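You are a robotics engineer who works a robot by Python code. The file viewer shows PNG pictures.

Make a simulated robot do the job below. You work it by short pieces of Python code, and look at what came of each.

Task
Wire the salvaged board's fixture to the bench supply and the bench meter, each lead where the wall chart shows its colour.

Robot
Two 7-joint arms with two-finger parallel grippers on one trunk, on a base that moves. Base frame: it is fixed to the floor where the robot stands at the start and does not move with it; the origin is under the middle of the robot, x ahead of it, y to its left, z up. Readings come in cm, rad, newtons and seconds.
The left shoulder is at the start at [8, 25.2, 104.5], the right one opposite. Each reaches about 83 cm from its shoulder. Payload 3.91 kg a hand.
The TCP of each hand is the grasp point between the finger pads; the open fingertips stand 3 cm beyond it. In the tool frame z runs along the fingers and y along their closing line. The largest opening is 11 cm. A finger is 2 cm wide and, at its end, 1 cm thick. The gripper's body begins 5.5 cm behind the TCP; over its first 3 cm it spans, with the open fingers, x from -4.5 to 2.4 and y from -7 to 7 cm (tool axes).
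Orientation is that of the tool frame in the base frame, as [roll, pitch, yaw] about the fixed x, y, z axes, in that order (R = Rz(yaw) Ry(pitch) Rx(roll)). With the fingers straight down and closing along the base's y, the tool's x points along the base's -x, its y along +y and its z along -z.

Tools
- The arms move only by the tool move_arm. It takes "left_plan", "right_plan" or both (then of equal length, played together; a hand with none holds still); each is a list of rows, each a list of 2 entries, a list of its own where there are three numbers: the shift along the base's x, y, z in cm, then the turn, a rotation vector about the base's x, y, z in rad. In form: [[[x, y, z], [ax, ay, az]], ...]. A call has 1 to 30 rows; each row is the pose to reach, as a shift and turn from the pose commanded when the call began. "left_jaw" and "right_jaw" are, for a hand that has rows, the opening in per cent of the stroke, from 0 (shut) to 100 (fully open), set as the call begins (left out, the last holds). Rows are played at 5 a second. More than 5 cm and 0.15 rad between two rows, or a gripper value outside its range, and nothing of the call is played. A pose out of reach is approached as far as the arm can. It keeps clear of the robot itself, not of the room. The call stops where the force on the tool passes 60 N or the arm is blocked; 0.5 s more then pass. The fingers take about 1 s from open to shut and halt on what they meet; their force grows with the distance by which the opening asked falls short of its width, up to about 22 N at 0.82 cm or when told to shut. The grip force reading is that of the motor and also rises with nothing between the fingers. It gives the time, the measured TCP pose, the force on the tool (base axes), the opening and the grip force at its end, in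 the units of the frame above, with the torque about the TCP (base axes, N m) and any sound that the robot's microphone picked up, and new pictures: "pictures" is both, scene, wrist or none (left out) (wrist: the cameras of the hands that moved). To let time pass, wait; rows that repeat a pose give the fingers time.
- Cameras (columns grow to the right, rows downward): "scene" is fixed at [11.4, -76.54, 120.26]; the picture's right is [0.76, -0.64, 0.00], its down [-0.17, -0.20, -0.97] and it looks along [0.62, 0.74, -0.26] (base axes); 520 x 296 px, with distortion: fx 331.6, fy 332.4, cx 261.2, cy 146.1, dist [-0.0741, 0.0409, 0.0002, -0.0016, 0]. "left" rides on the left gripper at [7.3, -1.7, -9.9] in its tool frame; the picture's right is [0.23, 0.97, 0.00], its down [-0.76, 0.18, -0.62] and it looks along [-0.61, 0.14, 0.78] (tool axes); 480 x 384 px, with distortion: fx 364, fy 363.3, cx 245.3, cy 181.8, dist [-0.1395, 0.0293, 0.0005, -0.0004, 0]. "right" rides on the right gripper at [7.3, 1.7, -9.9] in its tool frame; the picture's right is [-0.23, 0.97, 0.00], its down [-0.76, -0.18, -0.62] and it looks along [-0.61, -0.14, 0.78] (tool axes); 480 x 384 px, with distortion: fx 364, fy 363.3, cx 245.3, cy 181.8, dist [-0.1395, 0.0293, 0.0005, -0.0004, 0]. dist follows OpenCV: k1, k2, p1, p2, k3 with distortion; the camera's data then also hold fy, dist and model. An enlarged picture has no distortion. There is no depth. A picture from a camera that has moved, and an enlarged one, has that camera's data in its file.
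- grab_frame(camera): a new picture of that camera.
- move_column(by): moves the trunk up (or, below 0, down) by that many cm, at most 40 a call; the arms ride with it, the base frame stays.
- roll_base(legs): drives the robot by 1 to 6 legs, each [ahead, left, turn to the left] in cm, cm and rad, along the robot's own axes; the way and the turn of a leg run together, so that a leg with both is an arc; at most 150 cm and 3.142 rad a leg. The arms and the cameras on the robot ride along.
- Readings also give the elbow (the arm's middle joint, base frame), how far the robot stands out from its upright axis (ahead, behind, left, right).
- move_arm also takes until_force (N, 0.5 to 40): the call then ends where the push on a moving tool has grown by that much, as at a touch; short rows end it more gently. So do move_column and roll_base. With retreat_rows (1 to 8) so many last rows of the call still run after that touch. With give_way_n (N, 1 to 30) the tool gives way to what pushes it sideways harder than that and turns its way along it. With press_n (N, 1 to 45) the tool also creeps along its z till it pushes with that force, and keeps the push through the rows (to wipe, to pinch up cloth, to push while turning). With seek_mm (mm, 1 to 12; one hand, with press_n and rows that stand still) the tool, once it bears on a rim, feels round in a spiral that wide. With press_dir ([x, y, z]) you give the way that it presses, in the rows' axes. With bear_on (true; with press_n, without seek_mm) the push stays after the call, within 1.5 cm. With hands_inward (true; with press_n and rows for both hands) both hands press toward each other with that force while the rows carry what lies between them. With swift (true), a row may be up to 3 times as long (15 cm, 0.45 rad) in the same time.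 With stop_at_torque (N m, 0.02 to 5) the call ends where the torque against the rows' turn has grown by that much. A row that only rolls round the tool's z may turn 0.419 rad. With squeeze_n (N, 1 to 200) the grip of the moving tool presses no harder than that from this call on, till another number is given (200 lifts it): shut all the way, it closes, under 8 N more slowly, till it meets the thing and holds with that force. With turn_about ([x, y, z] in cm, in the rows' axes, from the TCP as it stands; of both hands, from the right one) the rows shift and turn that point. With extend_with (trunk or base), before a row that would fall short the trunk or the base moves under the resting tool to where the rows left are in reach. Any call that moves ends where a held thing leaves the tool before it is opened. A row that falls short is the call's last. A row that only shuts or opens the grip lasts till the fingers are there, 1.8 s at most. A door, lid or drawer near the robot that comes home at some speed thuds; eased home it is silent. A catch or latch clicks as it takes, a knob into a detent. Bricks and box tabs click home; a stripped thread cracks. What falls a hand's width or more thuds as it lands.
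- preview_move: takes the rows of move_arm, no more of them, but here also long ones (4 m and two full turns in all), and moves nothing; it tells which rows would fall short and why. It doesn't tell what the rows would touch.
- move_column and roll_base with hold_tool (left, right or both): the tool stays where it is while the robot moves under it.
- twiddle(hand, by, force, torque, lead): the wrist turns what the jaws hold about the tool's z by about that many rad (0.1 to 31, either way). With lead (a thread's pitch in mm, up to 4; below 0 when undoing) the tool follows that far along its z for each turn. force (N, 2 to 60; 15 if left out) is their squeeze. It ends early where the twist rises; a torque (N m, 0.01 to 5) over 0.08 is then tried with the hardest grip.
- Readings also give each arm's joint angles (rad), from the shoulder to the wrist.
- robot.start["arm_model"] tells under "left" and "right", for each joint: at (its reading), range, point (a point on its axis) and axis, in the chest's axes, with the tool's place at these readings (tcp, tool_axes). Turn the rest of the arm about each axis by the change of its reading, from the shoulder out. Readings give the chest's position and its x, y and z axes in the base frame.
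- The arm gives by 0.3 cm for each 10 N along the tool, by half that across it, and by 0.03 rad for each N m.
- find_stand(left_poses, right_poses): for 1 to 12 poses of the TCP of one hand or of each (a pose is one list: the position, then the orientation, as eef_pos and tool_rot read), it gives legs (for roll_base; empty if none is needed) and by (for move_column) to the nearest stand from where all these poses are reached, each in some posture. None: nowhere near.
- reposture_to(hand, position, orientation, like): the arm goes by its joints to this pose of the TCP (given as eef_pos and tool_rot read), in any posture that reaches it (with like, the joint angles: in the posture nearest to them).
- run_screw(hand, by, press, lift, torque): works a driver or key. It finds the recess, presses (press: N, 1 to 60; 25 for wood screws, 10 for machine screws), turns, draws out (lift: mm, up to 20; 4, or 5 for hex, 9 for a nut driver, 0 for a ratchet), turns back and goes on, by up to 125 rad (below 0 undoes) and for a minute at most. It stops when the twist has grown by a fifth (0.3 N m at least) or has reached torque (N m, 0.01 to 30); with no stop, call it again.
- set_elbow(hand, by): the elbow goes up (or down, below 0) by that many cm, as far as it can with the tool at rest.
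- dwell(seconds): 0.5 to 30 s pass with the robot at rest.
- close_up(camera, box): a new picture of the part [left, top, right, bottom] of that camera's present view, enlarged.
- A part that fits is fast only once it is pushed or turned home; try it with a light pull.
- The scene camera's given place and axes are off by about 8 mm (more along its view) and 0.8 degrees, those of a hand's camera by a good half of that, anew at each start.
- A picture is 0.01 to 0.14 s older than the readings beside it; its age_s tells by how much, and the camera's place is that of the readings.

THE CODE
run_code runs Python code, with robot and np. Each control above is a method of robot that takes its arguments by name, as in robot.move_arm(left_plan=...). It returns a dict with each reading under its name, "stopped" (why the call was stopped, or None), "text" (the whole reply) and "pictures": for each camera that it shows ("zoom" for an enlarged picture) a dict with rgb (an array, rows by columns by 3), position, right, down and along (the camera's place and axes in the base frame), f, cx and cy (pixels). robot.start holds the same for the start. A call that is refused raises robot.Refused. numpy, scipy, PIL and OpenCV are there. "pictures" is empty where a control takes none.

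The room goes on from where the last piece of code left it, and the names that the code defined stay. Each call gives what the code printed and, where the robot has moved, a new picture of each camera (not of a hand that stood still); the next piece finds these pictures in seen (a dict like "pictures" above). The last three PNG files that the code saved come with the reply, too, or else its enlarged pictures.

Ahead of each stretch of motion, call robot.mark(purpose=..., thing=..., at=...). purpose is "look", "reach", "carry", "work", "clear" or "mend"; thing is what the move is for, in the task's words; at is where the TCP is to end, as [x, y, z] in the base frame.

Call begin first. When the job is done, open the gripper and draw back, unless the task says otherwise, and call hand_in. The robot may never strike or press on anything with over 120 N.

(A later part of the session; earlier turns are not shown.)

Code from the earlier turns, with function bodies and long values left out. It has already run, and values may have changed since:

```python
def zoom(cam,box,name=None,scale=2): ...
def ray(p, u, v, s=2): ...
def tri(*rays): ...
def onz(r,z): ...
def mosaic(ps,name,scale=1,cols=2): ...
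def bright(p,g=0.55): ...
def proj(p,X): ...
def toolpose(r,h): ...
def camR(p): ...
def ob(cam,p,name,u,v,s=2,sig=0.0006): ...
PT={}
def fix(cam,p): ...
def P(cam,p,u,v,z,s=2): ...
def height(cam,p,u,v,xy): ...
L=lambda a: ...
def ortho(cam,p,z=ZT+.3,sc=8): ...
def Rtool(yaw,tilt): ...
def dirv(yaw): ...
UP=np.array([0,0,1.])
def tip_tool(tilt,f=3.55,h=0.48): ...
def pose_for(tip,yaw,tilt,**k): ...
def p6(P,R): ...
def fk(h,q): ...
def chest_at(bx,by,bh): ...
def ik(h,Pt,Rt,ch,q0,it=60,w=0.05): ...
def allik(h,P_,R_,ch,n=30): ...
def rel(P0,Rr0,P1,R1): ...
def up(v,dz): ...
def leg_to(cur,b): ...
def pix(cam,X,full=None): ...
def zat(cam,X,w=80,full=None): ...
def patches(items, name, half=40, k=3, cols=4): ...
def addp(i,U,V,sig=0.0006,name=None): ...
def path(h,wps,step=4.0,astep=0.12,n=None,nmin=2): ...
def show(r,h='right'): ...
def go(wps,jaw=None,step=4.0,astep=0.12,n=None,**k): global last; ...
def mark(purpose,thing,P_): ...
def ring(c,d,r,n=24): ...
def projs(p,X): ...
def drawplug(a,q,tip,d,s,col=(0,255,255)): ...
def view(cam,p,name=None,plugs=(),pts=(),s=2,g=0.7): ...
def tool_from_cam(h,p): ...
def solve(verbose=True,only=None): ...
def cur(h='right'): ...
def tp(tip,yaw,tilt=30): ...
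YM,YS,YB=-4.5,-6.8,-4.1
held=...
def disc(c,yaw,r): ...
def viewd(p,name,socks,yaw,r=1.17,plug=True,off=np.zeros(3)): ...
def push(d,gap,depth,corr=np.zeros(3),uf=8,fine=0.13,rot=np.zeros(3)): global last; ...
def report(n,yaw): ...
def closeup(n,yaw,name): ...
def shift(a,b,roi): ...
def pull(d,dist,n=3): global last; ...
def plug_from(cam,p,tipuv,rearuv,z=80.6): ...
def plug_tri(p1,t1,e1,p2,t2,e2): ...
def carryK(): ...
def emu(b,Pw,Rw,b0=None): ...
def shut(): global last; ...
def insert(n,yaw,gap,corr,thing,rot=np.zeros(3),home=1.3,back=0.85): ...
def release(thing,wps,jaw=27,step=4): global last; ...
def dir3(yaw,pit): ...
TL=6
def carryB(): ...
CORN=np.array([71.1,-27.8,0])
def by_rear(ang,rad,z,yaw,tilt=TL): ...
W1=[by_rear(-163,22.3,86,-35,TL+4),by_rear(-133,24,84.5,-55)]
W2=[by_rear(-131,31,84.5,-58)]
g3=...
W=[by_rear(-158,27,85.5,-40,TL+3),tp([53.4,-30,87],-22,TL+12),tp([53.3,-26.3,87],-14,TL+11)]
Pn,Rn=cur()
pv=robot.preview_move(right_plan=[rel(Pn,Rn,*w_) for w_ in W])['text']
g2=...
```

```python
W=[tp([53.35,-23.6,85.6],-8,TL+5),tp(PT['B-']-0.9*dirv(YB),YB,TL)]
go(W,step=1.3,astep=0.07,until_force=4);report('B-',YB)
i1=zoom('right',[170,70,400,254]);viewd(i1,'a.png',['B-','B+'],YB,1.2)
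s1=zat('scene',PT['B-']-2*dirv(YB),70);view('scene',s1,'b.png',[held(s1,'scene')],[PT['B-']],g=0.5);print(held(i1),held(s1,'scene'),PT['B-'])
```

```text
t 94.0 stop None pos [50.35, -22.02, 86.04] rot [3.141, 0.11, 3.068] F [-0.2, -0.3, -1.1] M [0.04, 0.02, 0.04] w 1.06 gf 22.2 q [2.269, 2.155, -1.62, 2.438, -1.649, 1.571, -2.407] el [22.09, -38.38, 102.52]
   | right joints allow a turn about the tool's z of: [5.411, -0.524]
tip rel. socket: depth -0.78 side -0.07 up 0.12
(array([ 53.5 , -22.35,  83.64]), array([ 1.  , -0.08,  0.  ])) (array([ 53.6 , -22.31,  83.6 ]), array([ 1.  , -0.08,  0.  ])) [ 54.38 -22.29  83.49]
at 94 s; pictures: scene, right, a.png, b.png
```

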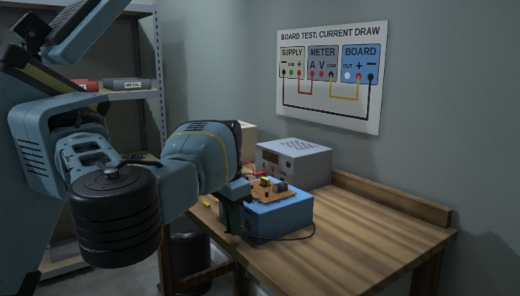

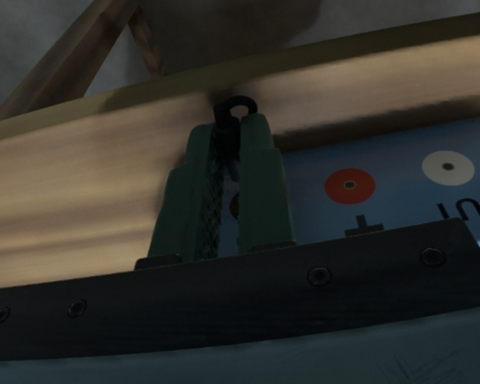

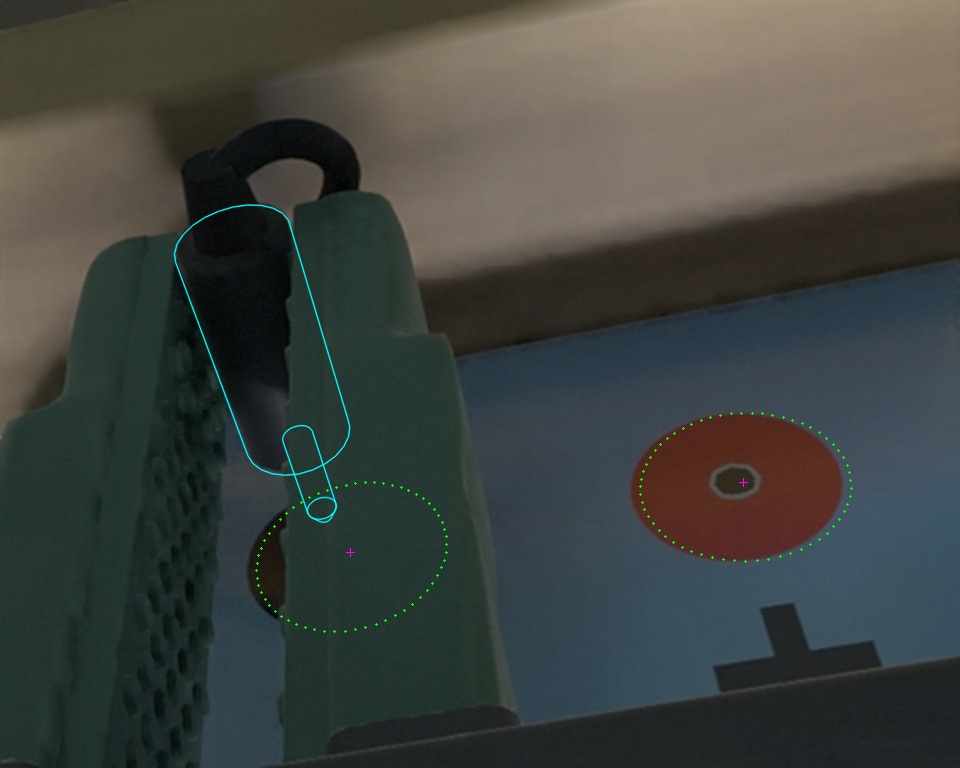

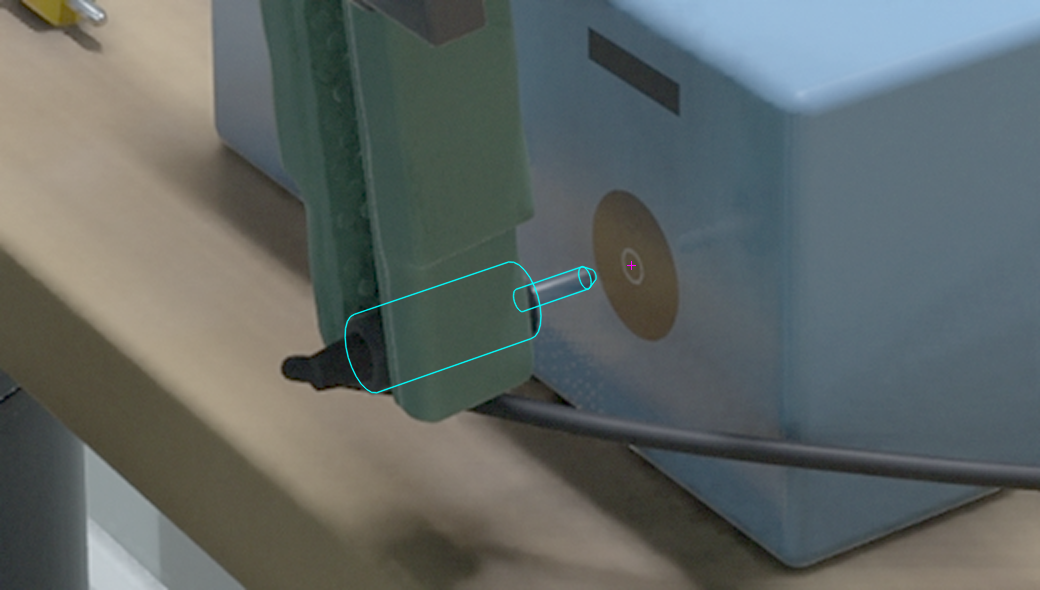

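```python
print(insert('B-',YB,0.83,0.02*dirv(YB+90)-0.1*UP,'black lead into board −'))
s1=zat('scene',PT['B-']-2*dirv(YB),90);view('scene',s1,'b.png',[held(s1,'scene')],[PT['sc1']],g=0.5);
```

```text
t 95.9 stop None pos [51.72, -22.14, 85.94] rot [3.14, 0.104, 3.068] F [-2.6, 1.6, -2.3] M [0.01, 0.16, 0.05] w 1.05 gf 22.0 q [2.258, 2.103, -1.62, 2.389, -1.646, 1.564, -2.403] el [23.6, -38.73, 103.08]
   | right joints allow a turn about the tool's z of: [5.411, -0.524]
tip rel. socket: depth 0.63 side -0.00 up -0.06
t 97.9 stop None pos [52.48, -22.12, 85.87] rot [-3.138, 0.093, 3.068] F [-16.4, 1.2, 0.9] M [0.04, 0.3, 0.0] w 1.05 gf 21.9 q [2.248, 2.07, -1.618, 2.358, -1.641, 1.566, -2.402] el [24.84, -38.59, 102.93]
   | right joints allow a turn about the tool's z of: [5.411, -0.524]
   | heard: snap
tip rel. socket: depth 1.37 side 0.04 up -0.13
t 98.7 stop None pos [52.43, -22.11, 85.83] rot [-3.139, 0.11, 3.066] F [2.6, -3.5, -0.9] M [-0.05, 0.02, -0.07] w 1.05 gf 22.6 q [2.279, 2.089, -1.637, 2.377, -1.66, 1.567, -2.4] el [24.45, -38.45, 102.78]
   | right joints allow a turn about the tool's z of: [5.411, -0.524]
axial force 2.843587090784855
tip rel. socket: depth 1.35 side 0.06 up -0.10
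True
at 99 s; pictures: scene, right, b.png
```

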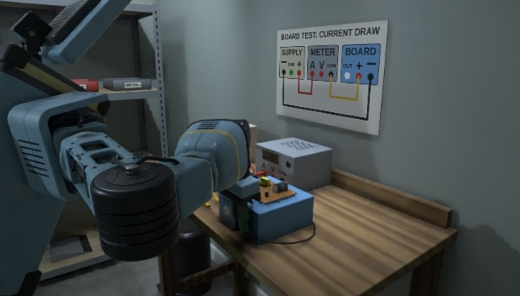

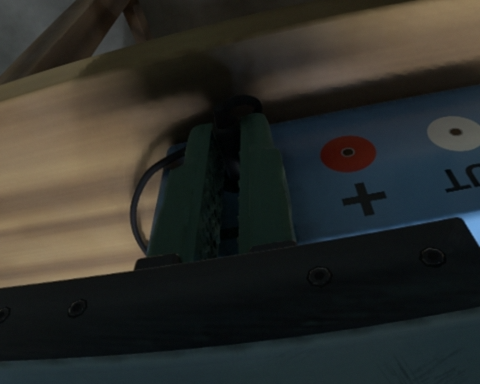

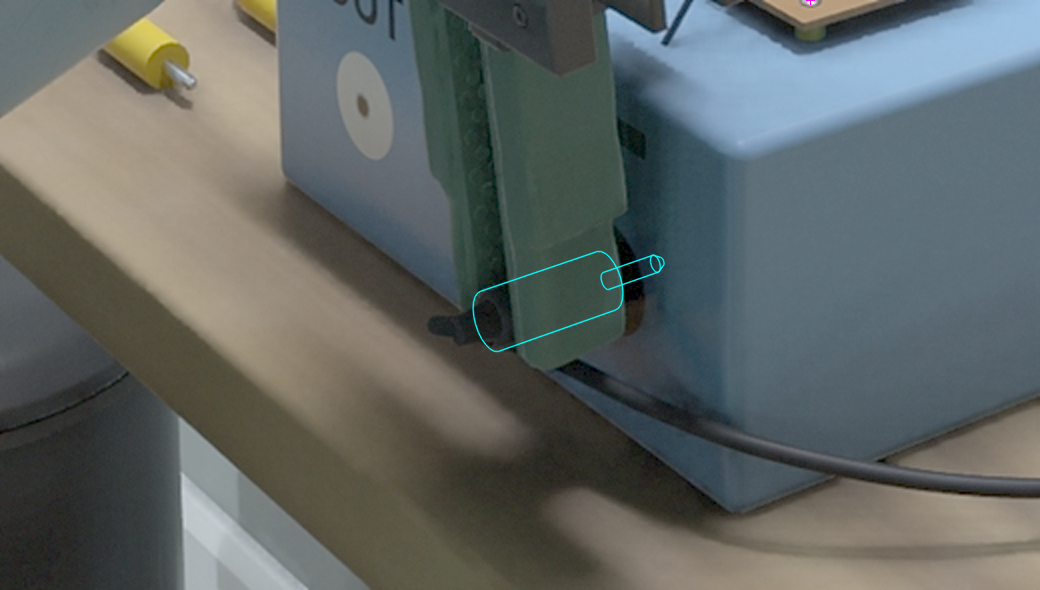

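```python
TL=27
TIP=tip_tool(TL,3.6,0.5);AX=Rtool(0,TL).T@np.array([1,0,0.])
Y2=(PT['Y2t'].copy(),-94.6);Y1=(PT['Y1t'].copy(),-94.7)
GY=tp(*Y2,TL);HY=up(GY,4.5)
Pn,Rn=cur()
wps=[(Pn+[-0.5,0,6],Rn),(np.array([54,-15,97.]),Rtool(-30,5)),(np.array([59,-3,95.]),Rtool(-78,16)),HY]
def carryC(): return [tp(Y2[0]+[1.5,0.8,6],-85,TL),tp([70,-4,89],-45,TL),tp(PT['MC']-2.2*dirv(YM)+[0,0.8,4],-8,TL),tp(PT['MC']-1.3*dirv(YM),YM,TL)]
pv=robot.preview_move(right_plan=[rel(Pn,Rn,*w_) for w_ in wps+[GY]+carryC()+[tp(PT['MC']+2.4*dirv(YM),YM,TL)]])['text'];print(pv)
if pv.startswith('every'):
    mark('clear','black lead in board −',wps[0][0])
    last=robot.move_arm(right_plan=[[[0,0,0],[0,0,0]]],right_jaw=27);show(last)
    mark('reach','yellow lead',GY[0])
    go(wps,step=3.5)
    F=robot.grab_frame(camera='right')['pictures']['right']
    hk=zat('right',Y2[0]+[-2,2,0],200,F);view('right',hk,'a.png',[(Y2[0],dirv(Y2[1])),(Y1[0],dirv(Y1[1]))])
    a1=zat('scene',PT['B-']-1*dirv(YB),90);view('scene',a1,'b.png',[(PT['B-']+1.35*dirv(YB),dirv(YB))],g=0.5)
```

```text
every row is in reach
t 99.7 stop None pos [52.33, -22.06, 85.91] rot [-3.139, 0.111, 3.067] F [0.7, 0.1, 0.1] M [0.0, -0.02, -0.02] w 2.96 gf 0.0 q [2.278, 2.089, -1.637, 2.381, -1.662, 1.566, -2.398] el [24.32, -38.43, 102.66]
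   | left_mean force: [0.12, 0.21, 0.11]
   | right_mean force: [0.23, -0.1, 0.42]
   | right joints allow a turn about the tool's z of: [5.411, -0.524]
t 103.8 stop None pos [60.21, -0.47, 87.81] rot [3.14, 0.463, 1.491] F [0.7, 0.4, 0.3] M [-0.01, 0.01, 0.04] w 2.96 gf 0.1 q [2.367, 0.99, -1.822, 2.089, -1.52, 1.915, -0.033] el [54.43, -22.03, 108.17]
   | right joints allow a turn about the tool's z of: [2.967, -2.967]
at 104 s; pictures: scene, right, a.png, b.png
```

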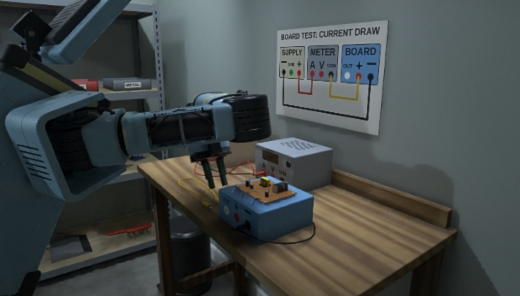

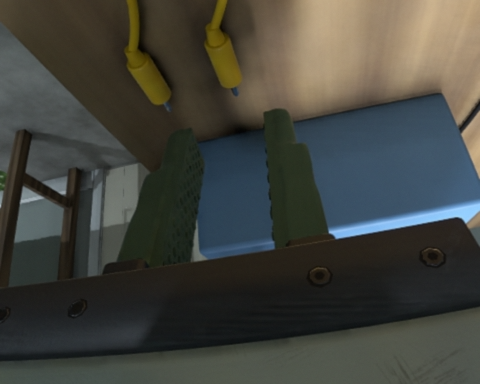

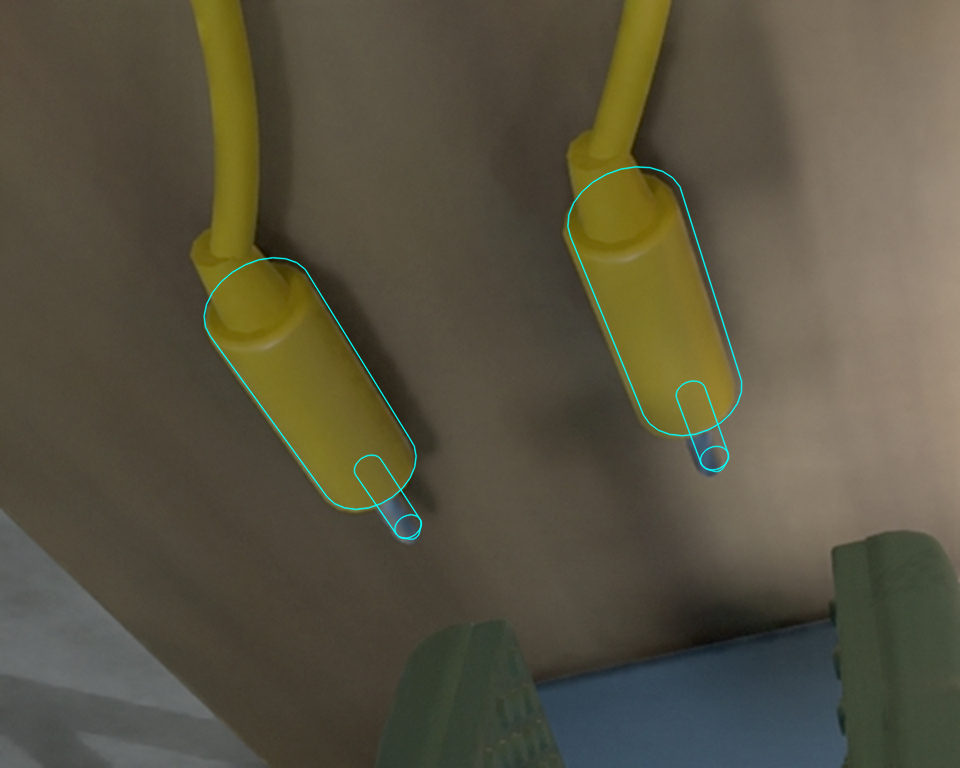

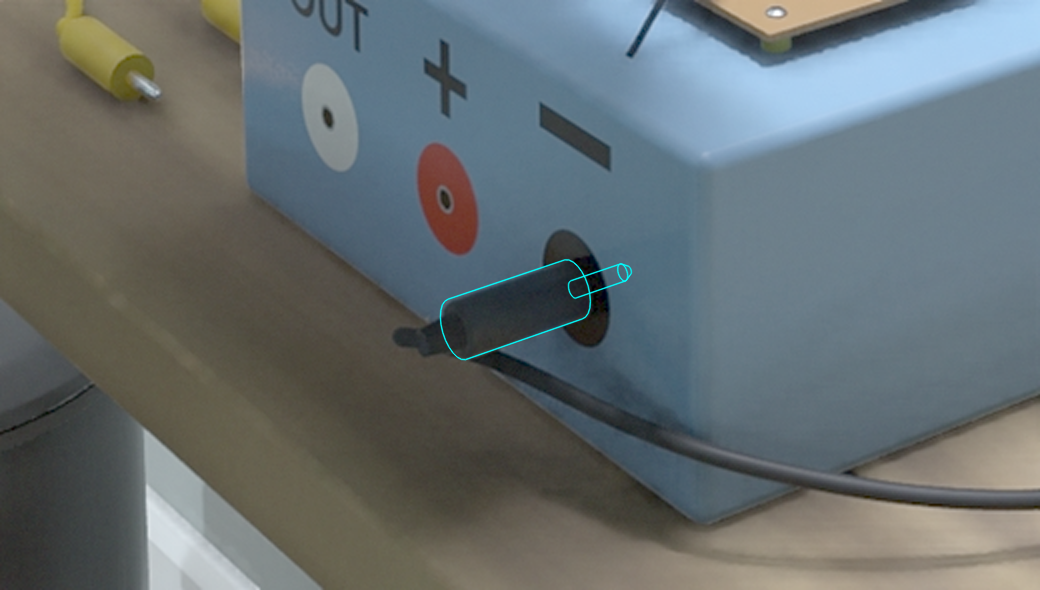

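```python
GY=tp(Y2[0]+[-0.03,0,0],Y2[1],TL)
go([GY],step=2);print(GY[0],cur()[0])
if last['stopped'] is None and abs(last['right_force'][2])<4:
    shut()
    g1=zoom('right',[180,90,300,186]);view('right',g1,'a.png',[held(g1)],g=0.6)
    if 0.9<last['right_grip_width']<1.25:
        W=carryC();mark('carry','yellow lead',W[-1][0])
        go(W[:2]+[tp(PT['MC']-1.8*dirv(YM)+[0,0.4,2.8],-6,TL)],step=3)
        i1=zoom('right',[120,0,440,256]);viewd(i1,'b.png',['MC','MV'],YM,1.2)
        zoom('scene',[170,140,310,220],'c.png')
```

```text
t 104.9 stop None pos [60.37, -0.48, 83.16] rot [-3.139, 0.47, 1.494] F [-0.3, 0.4, -1.0] M [0.0, 0.02, -0.01] w 2.96 gf 0.1 q [2.346, 0.958, -1.944, 2.072, -1.583, 1.799, -0.021] el [54.88, -21.24, 107.34]
   | right joints allow a turn about the tool's z of: [2.967, -2.967]
[60.28 -0.4  83.22] [60.35 -0.4  83.13]
t 105.7 stop None pos [60.29, -0.45, 83.22] rot [-3.138, 0.47, 1.494] F [0.6, 0.7, 0.7] M [0.0, 0.0, 0.02] w 1.04 gf 21.8 q [2.346, 0.958, -1.944, 2.073, -1.581, 1.801, -0.021] el [54.88, -21.24, 107.34]
   | left_mean force: [-0.07, -0.27, -0.05]
   | right_mean force: [-0.02, -0.3, -0.41]
   | right joints allow a turn about the tool's z of: [2.967, -2.967]
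t 109.4 stop None pos [74.59, -5.89, 88.82] rot [-3.138, 0.474, 3.034] F [-0.7, -0.4, -1.4] M [0.01, -0.01, 0.03] w 1.04 gf 21.4 q [2.52, 1.293, -1.958, 1.99, -1.941, 1.326, -1.909] el [48.09, -30.02, 107.42]
   | right joints allow a turn about the tool's z of: [4.887, -1.047]
at 109 s; pictures: scene, right, a.png, b.png, c.png
```

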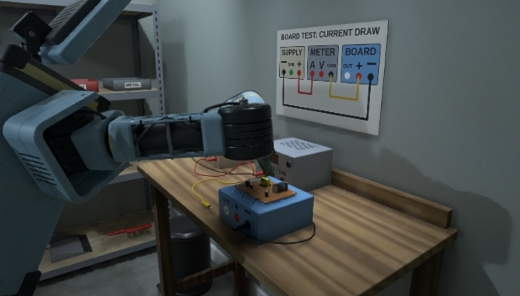

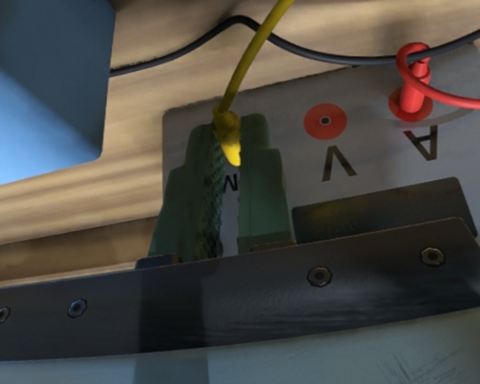

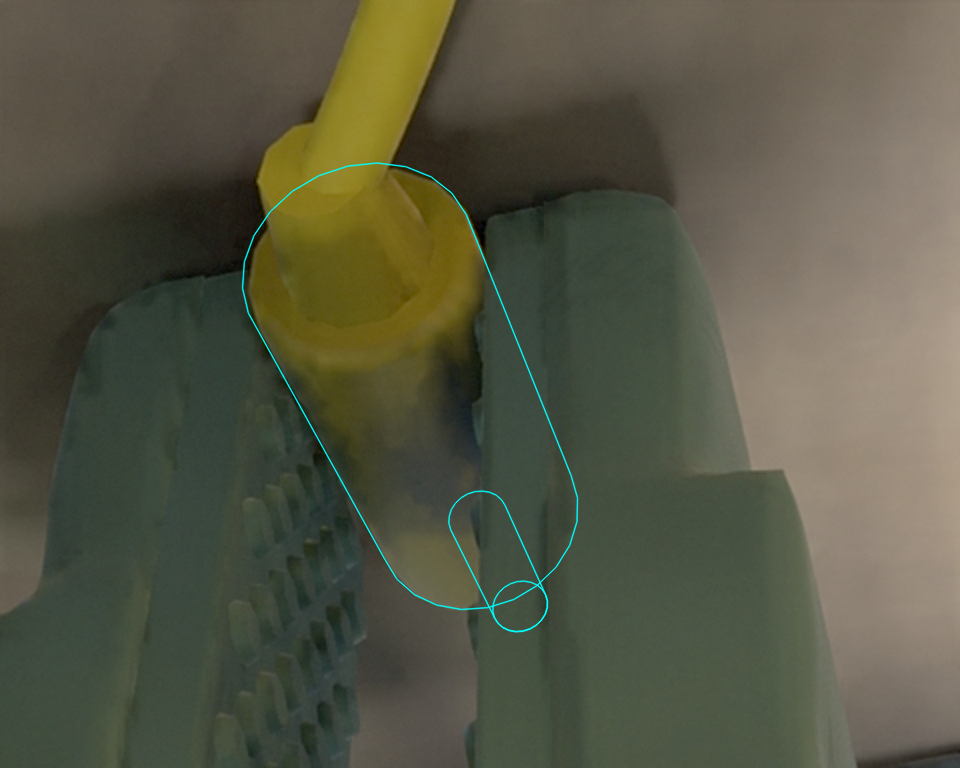

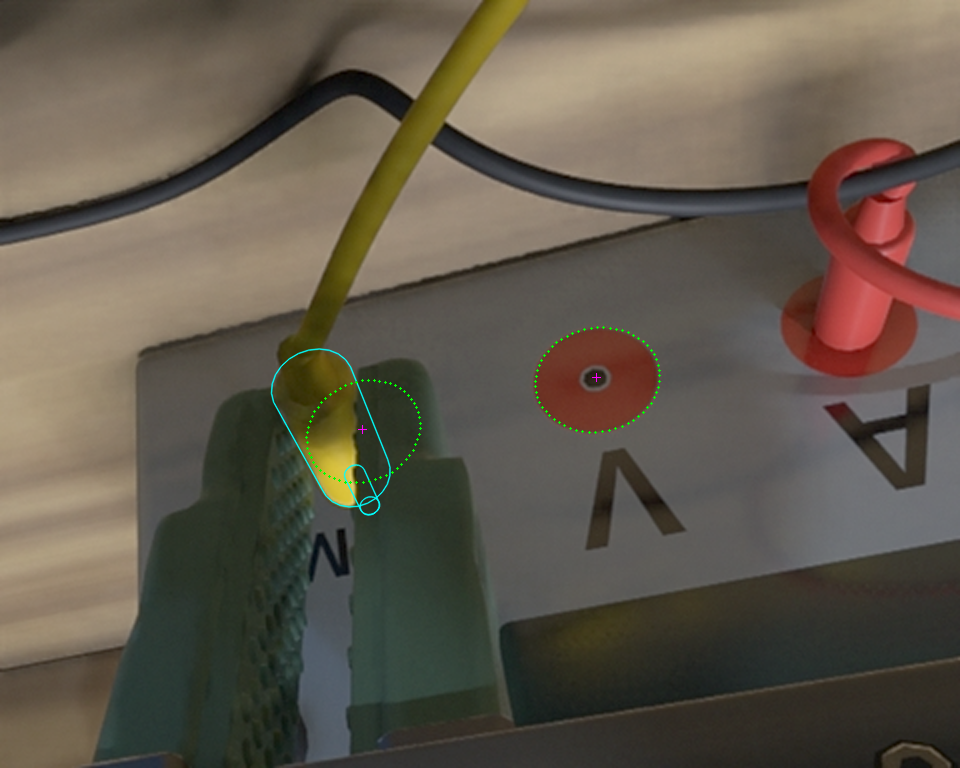

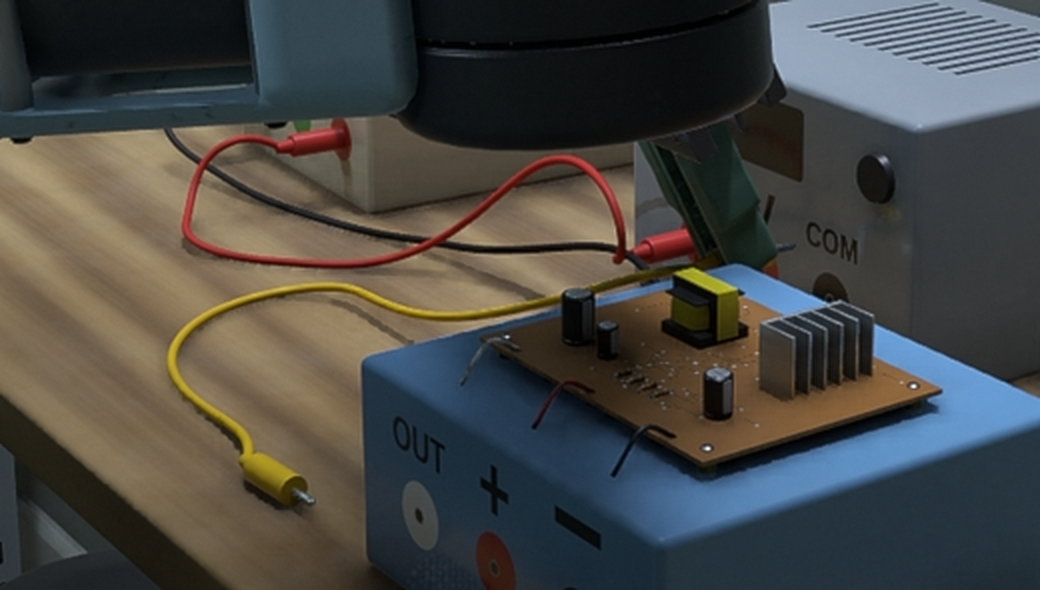

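```python
go([tp(PT['MC']-1.4*dirv(YM)+0.7*UP,YM,TL),tp(PT['MC']-0.9*dirv(YM),YM,TL)],step=1.2);report('MC',YM)
i1=zoom('right',[170,70,400,254]);viewd(i1,'a.png',['MC','MV'],YM,1.2);print(held(i1),held(None,'scene'),PT['MC'])
c1=closeup('MC',YM,'b.png')
```

```text
t 110.7 stop None pos [75.32, -6.41, 86.14] rot [-3.139, 0.477, 3.066] F [0.3, 0.9, -0.2] M [0.0, 0.04, 0.0] w 1.04 gf 22.6 q [2.459, 1.295, -1.974, 1.957, -1.979, 1.246, -1.941] el [48.24, -29.88, 106.87]
   | right joints allow a turn about the tool's z of: [4.887, -1.047]
tip rel. socket: depth -0.93 side -0.01 up 0.06
(array([79.44, -6.64, 83.57]), array([ 1.  , -0.08,  0.01])) (array([79.41, -6.69, 83.55]), array([ 1.  , -0.08,  0.01])) [80.34 -6.76 83.5 ]
at 111 s; pictures: scene, right, a.png, b.png
```

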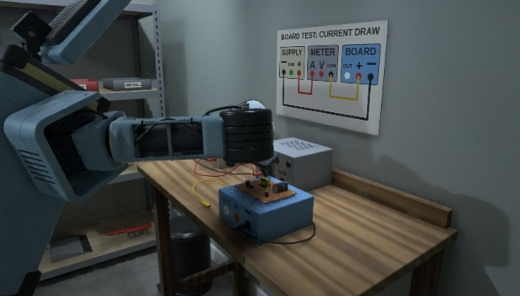

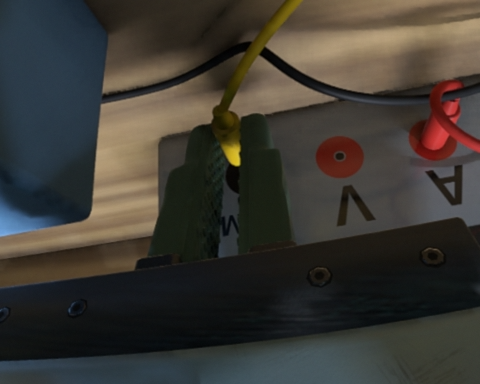

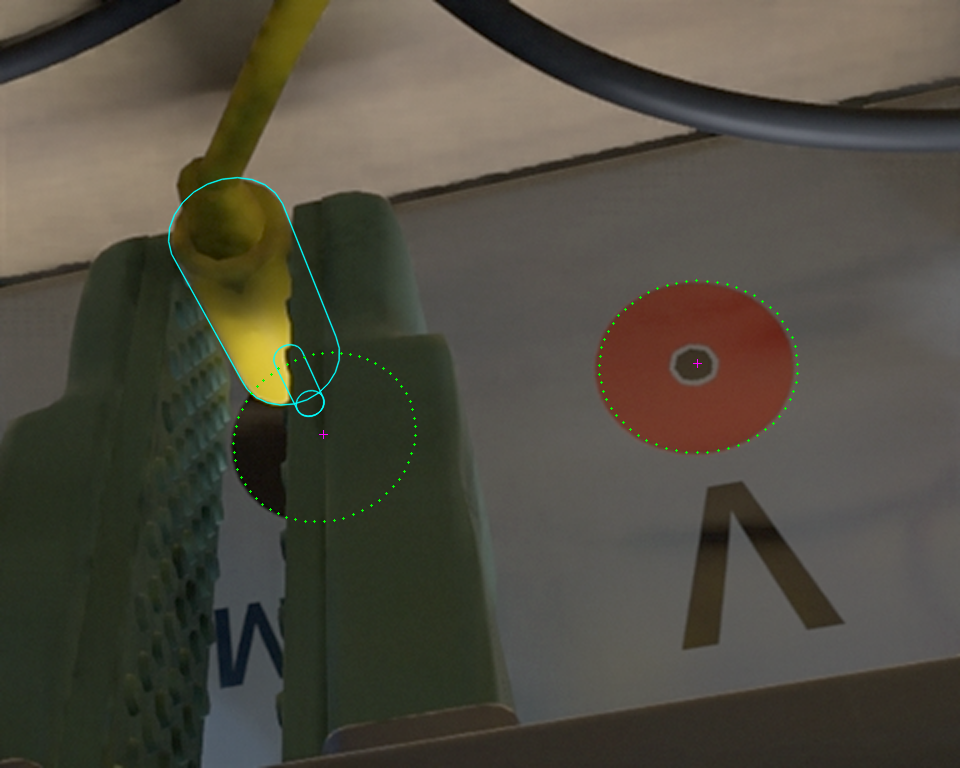

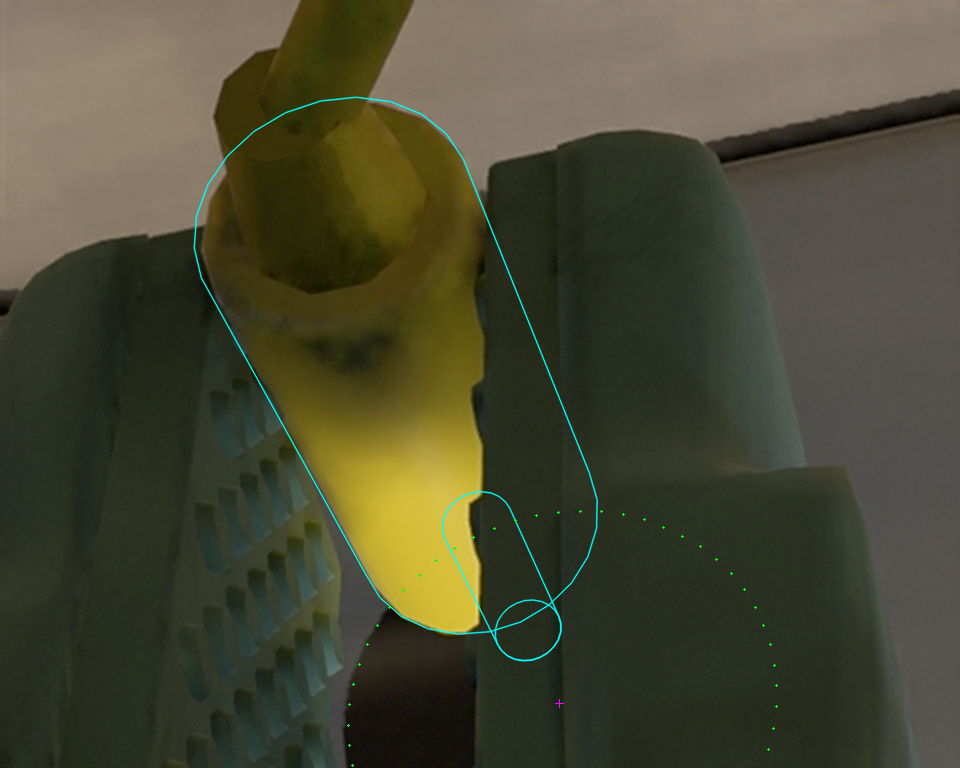

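```python
print(insert('MC',YM,0.93,-0.08*dirv(YM+90)-0.04*UP,'yellow lead into meter COM'))
c1=closeup('MC',YM,'a.png')
y1=zat('scene',Y1[0]+[0,2.5,0],50);view('scene',y1,'b.png',[(Y1[0],dirv(Y1[1]))]);
```

```text
t 112.7 stop None pos [76.92, -6.59, 86.24] rot [-3.14, 0.471, 3.065] F [-3.3, 0.3, -0.5] M [0.03, 0.13, -0.04] w 1.04 gf 22.5 q [2.447, 1.267, -1.965, 1.887, -1.957, 1.225, -1.983] el [49.01, -29.28, 106.77]
   | right joints allow a turn about the tool's z of: [5.061, -1.047]
tip rel. socket: depth 0.63 side -0.05 up 0.10
t 114.7 stop None pos [77.64, -6.59, 86.22] rot [-3.135, 0.452, 3.066] F [-18.0, 0.6, 0.6] M [-0.02, 0.39, -0.13] w 1.04 gf 21.9 q [2.438, 1.246, -1.958, 1.838, -1.923, 1.222, -2.016] el [49.19, -29.04, 106.95]
   | right joints allow a turn about the tool's z of: [5.061, -1.047]
   | heard: snap
tip rel. socket: depth 1.33 side -0.05 up -0.01
t 115.6 stop None pos [77.65, -6.65, 86.03] rot [-3.139, 0.477, 3.065] F [6.0, -2.2, -0.9] M [-0.08, -0.14, -0.07] w 1.04 gf 22.1 q [2.436, 1.26, -1.955, 1.868, -1.96, 1.22, -1.988] el [48.96, -29.08, 107.03]
   | right joints allow a turn about the tool's z of: [5.061, -1.047]
axial force 6.154114013000027
tip rel. socket: depth 1.41 side -0.04 up -0.00
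True
at 116 s; pictures: scene, right, a.png, b.png
```

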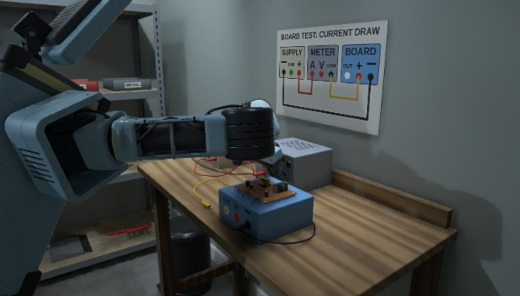

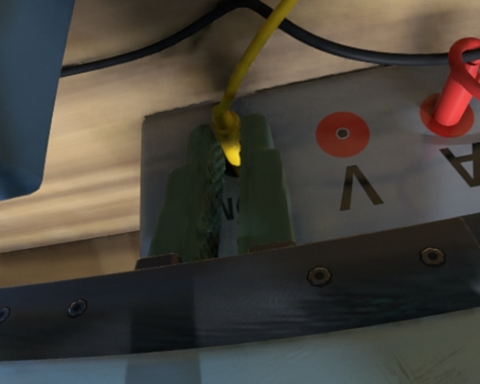

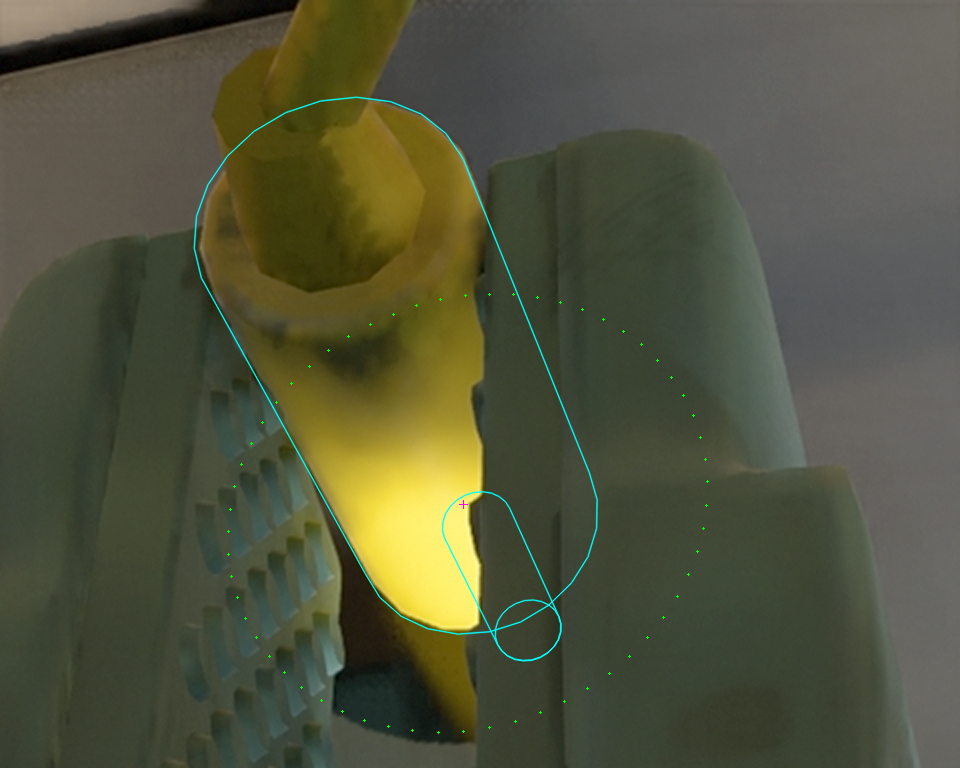

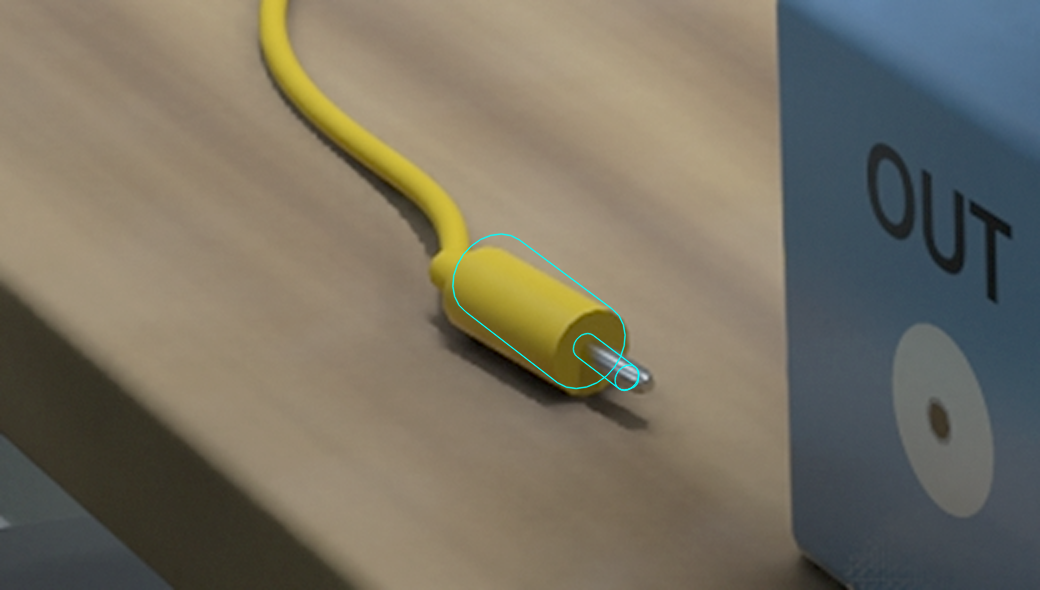

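```python
Y1=plug_from('scene',y1,(649,379),(445,268))
TL=2
TIP=tip_tool(TL,3.9,0.47);AX=Rtool(0,TL).T@np.array([1,0,0.])
GY=tp(*Y1,TL);HY=up(GY,4.5)
Pn,Rn=cur()
wps=[(Pn-5*Rn[:,2],Rn),(np.array([66,-2.5,93.]),Rtool(-45,14)),HY]
def carryP(): return [tp(Y1[0]+[-1,-0.5,4.5],-78,TL),tp([52.9,-10,86],-40,TL),tp(PT['B+']-1.4*dirv(YB)+[0,2,1.2],-10,TL),tp(PT['B+']-0.9*dirv(YB),YB,TL)]
pv=robot.preview_move(right_plan=[rel(Pn,Rn,*w_) for w_ in wps+[GY]+carryP()])['text'];print(pv)
if pv.startswith('every'):
    mark('clear','yellow lead in meter COM',wps[0][0])
    last=robot.move_arm(right_plan=[[[0,0,0],[0,0,0]]],right_jaw=27);show(last)
    mark('reach','yellow lead',GY[0])
    go(wps,step=3.5,astep=0.135)
    F=robot.grab_frame(camera='right')['pictures']['right']
    hk=zat('right',Y1[0]+[0,2,0],170,F);view('right',hk,'a.png',[(Y1[0],dirv(Y1[1]))])
```

```text
tip [56.25 -4.23 80.6 ] len 4.80 yaw -87.0
right hand would fall short: row 6, 7 (row 6: joint 4 at its end (1 is at the shoulder); short by 2.8 cm and 0.244 rad; another posture of the arm reaches the last pose; with extend_with the robot looks for a place from which the rows are in reach)
at 116 s; pictures: scene
```

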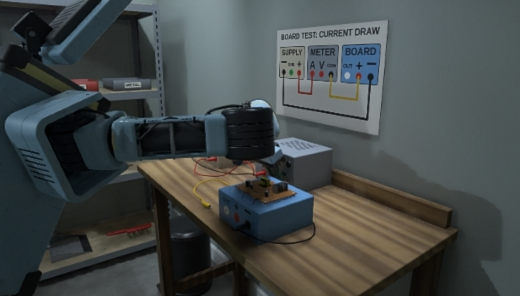

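```python
def carryP(): return [tp(Y1[0]+[0,-0.3,4.5],-70,-2),tp([53.2,-8.5,87],-35,-14),tp(PT['B+']-1.4*dirv(YB)+[0,3,1.6],-10,-7),tp(PT['B+']-0.9*dirv(YB),YB,TL)]
pv=robot.preview_move(right_plan=[rel(Pn,Rn,*w_) for w_ in wps+[GY]+carryP()])['text'];print(pv)
ch=(np.array(last['chest position']),np.array(last['chest axes']).T);sh=ch[0]+ch[1]@np.array([2,-25.2,0])
print([round(float(np.linalg.norm(p-19*R[:,2]-sh)),1) for p,R in [GY]+carryP()])
if pv.startswith('every'):
    mark('clear','yellow lead in meter COM',wps[0][0])
    last=robot.move_arm(right_plan=[[[0,0,0],[0,0,0]]],right_jaw=27);show(last)
    mark('reach','yellow lead',GY[0])
    go(wps,step=3.5,astep=0.135)
    F=robot.grab_frame(camera='right')['pictures']['right']
    hk=zat('right',Y1[0]+[0,2,0],170,F);view('right',hk,'a.png',[(Y1[0],dirv(Y1[1]))])
```

```text
every row is in reach
[30.4, 29.7, 29.8, 28.6, 26.9]
t 116.7 stop None pos [77.44, -6.54, 86.14] rot [-3.141, 0.477, 3.065] F [-0.1, 1.0, 0.1] M [-0.01, 0.0, -0.03] w 2.95 gf 0.0 q [2.435, 1.26, -1.953, 1.869, -1.958, 1.22, -1.99] el [48.85, -29.2, 107.3]
   | left_mean force: [-0.07, -0.14, 0.15]
   | right_mean force: [0.19, -0.03, -0.31]
   | right joints allow a turn about the tool's z of: [5.061, -1.047]
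t 120.2 stop None pos [55.86, -1.24, 87.73] rot [3.134, 0.031, 1.624] F [0.9, -0.9, 0.6] M [-0.01, 0.02, 0.03] w 2.95 gf 0.0 q [2.498, 1.311, -1.869, 2.353, -1.497, 1.564, -0.22] el [47.43, -30.55, 107.42]
   | right joints allow a turn about the tool's z of: [3.142, -2.793]
at 120 s; pictures: scene, right, a.png
```

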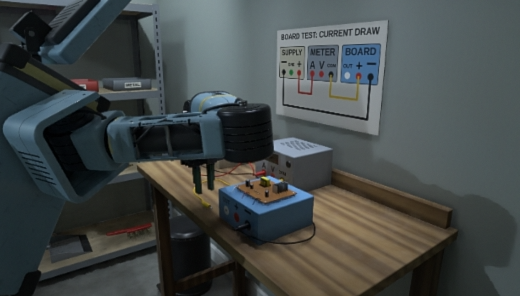

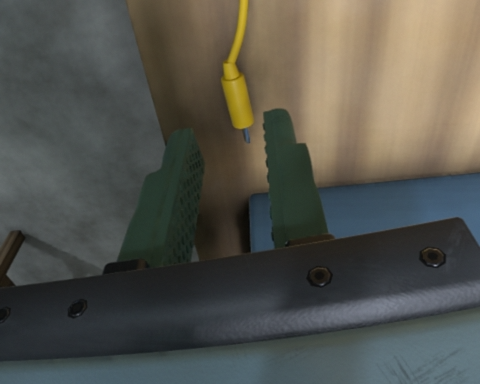

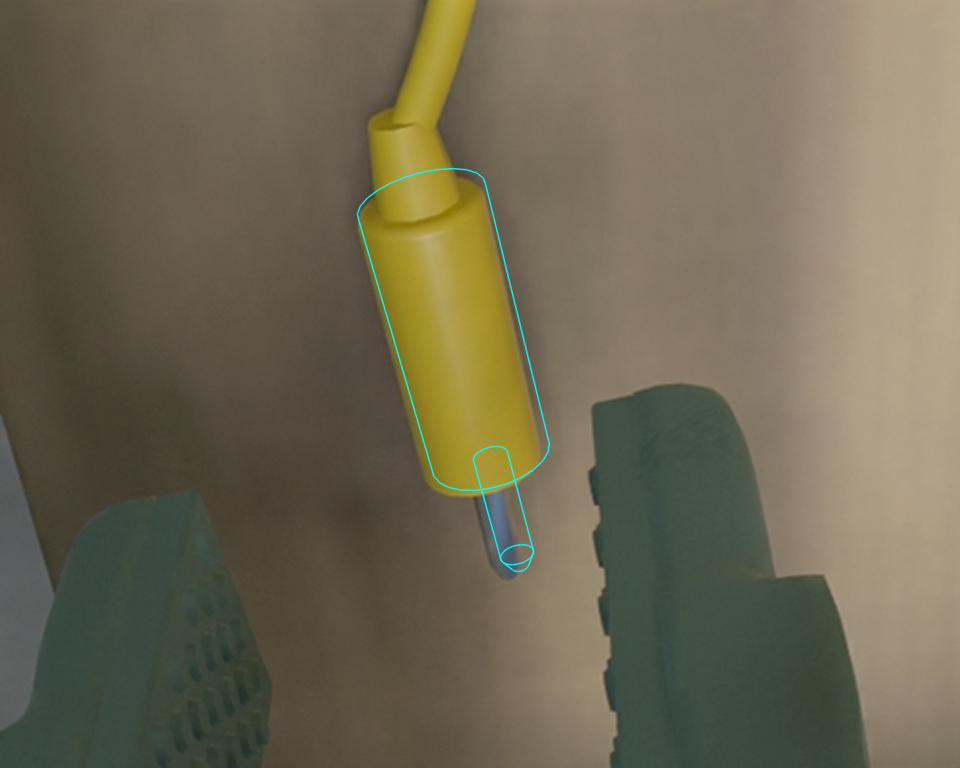

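```python
GY=tp(Y1[0]+[-0.06,-0.04,0],Y1[1]-0.8,TL)
go([GY],step=2);print(GY[0],cur()[0])
if last['stopped'] is None and abs(last['right_force'][2])<4:
    shut()
    if 0.9<last['right_grip_width']<1.25:
        W=carryP();pv=robot.preview_move(right_plan=path('right',W,step=2.5))['text'];print(pv)
        if pv.startswith('every'):
            mark('carry','yellow lead',W[-1][0]);go(W,step=2.5);report('B+',YB)
            i1=zoom('right',[170,70,400,254]);viewd(i1,'a.png',['B+','BO'],YB,1.2)
            s1=zat('scene',PT['B+']-2*dirv(YB),70);view('scene',s1,'b.png',[held(s1,'scene')],[PT['B+']],g=0.5);print(held(i1),held(s1,'scene'),PT['B+'])
            g1=zoom('right',[170,90,310,202]);view('right',g1,'c.png',[held(g1)],g=0.55)
```

```text
t 121.5 stop None pos [56.25, -1.29, 83.07] rot [-3.133, 0.032, 1.61] F [-0.2, 0.0, 0.0] M [0.02, 0.02, 0.02] w 2.95 gf 0.1 q [2.384, 1.302, -1.916, 2.33, -1.609, 1.475, -0.209] el [48.25, -29.97, 106.22]
   | right joints allow a turn about the tool's z of: [3.142, -2.793]
[56.08 -1.27 83.16] [56.24 -1.27 83.12]
t 122.0 stop None pos [56.24, -1.29, 83.1] rot [-3.133, 0.032, 1.61] F [1.3, -0.2, 0.0] M [0.04, -0.01, 0.05] w 1.09 gf 21.9 q [2.384, 1.302, -1.915, 2.33, -1.609, 1.477, -0.209] el [48.25, -29.97, 106.22]
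   | left_mean force: [-0.08, 0.05, -0.1]
   | right_mean force: [0.14, 0.04, 0.45]
   | right joints allow a turn about the tool's z of: [3.142, -2.793]
every row is in reach
t 125.7 stop None pos [50.87, -17.26, 86.2] rot [-3.137, 0.036, 3.074] F [-0.6, 0.2, 0.0] M [0.0, 0.01, -0.01] w 1.08 gf 22.4 q [2.466, 1.988, -1.765, 2.466, -1.609, 1.71, -2.21] el [28.19, -38.26, 100.27]
   | right joints allow a turn about the tool's z of: [5.236, -0.698]
tip rel. socket: depth -0.92 side 0.01 up 0.12
(array([ 53.76, -17.39,  83.57]), array([ 1.  , -0.07,  0.  ])) (array([ 53.82, -17.44,  83.61]), array([ 1.  , -0.07,  0.  ])) [ 54.74 -17.51  83.49]
at 126 s; pictures: scene, right, a.png, b.png, c.png
```

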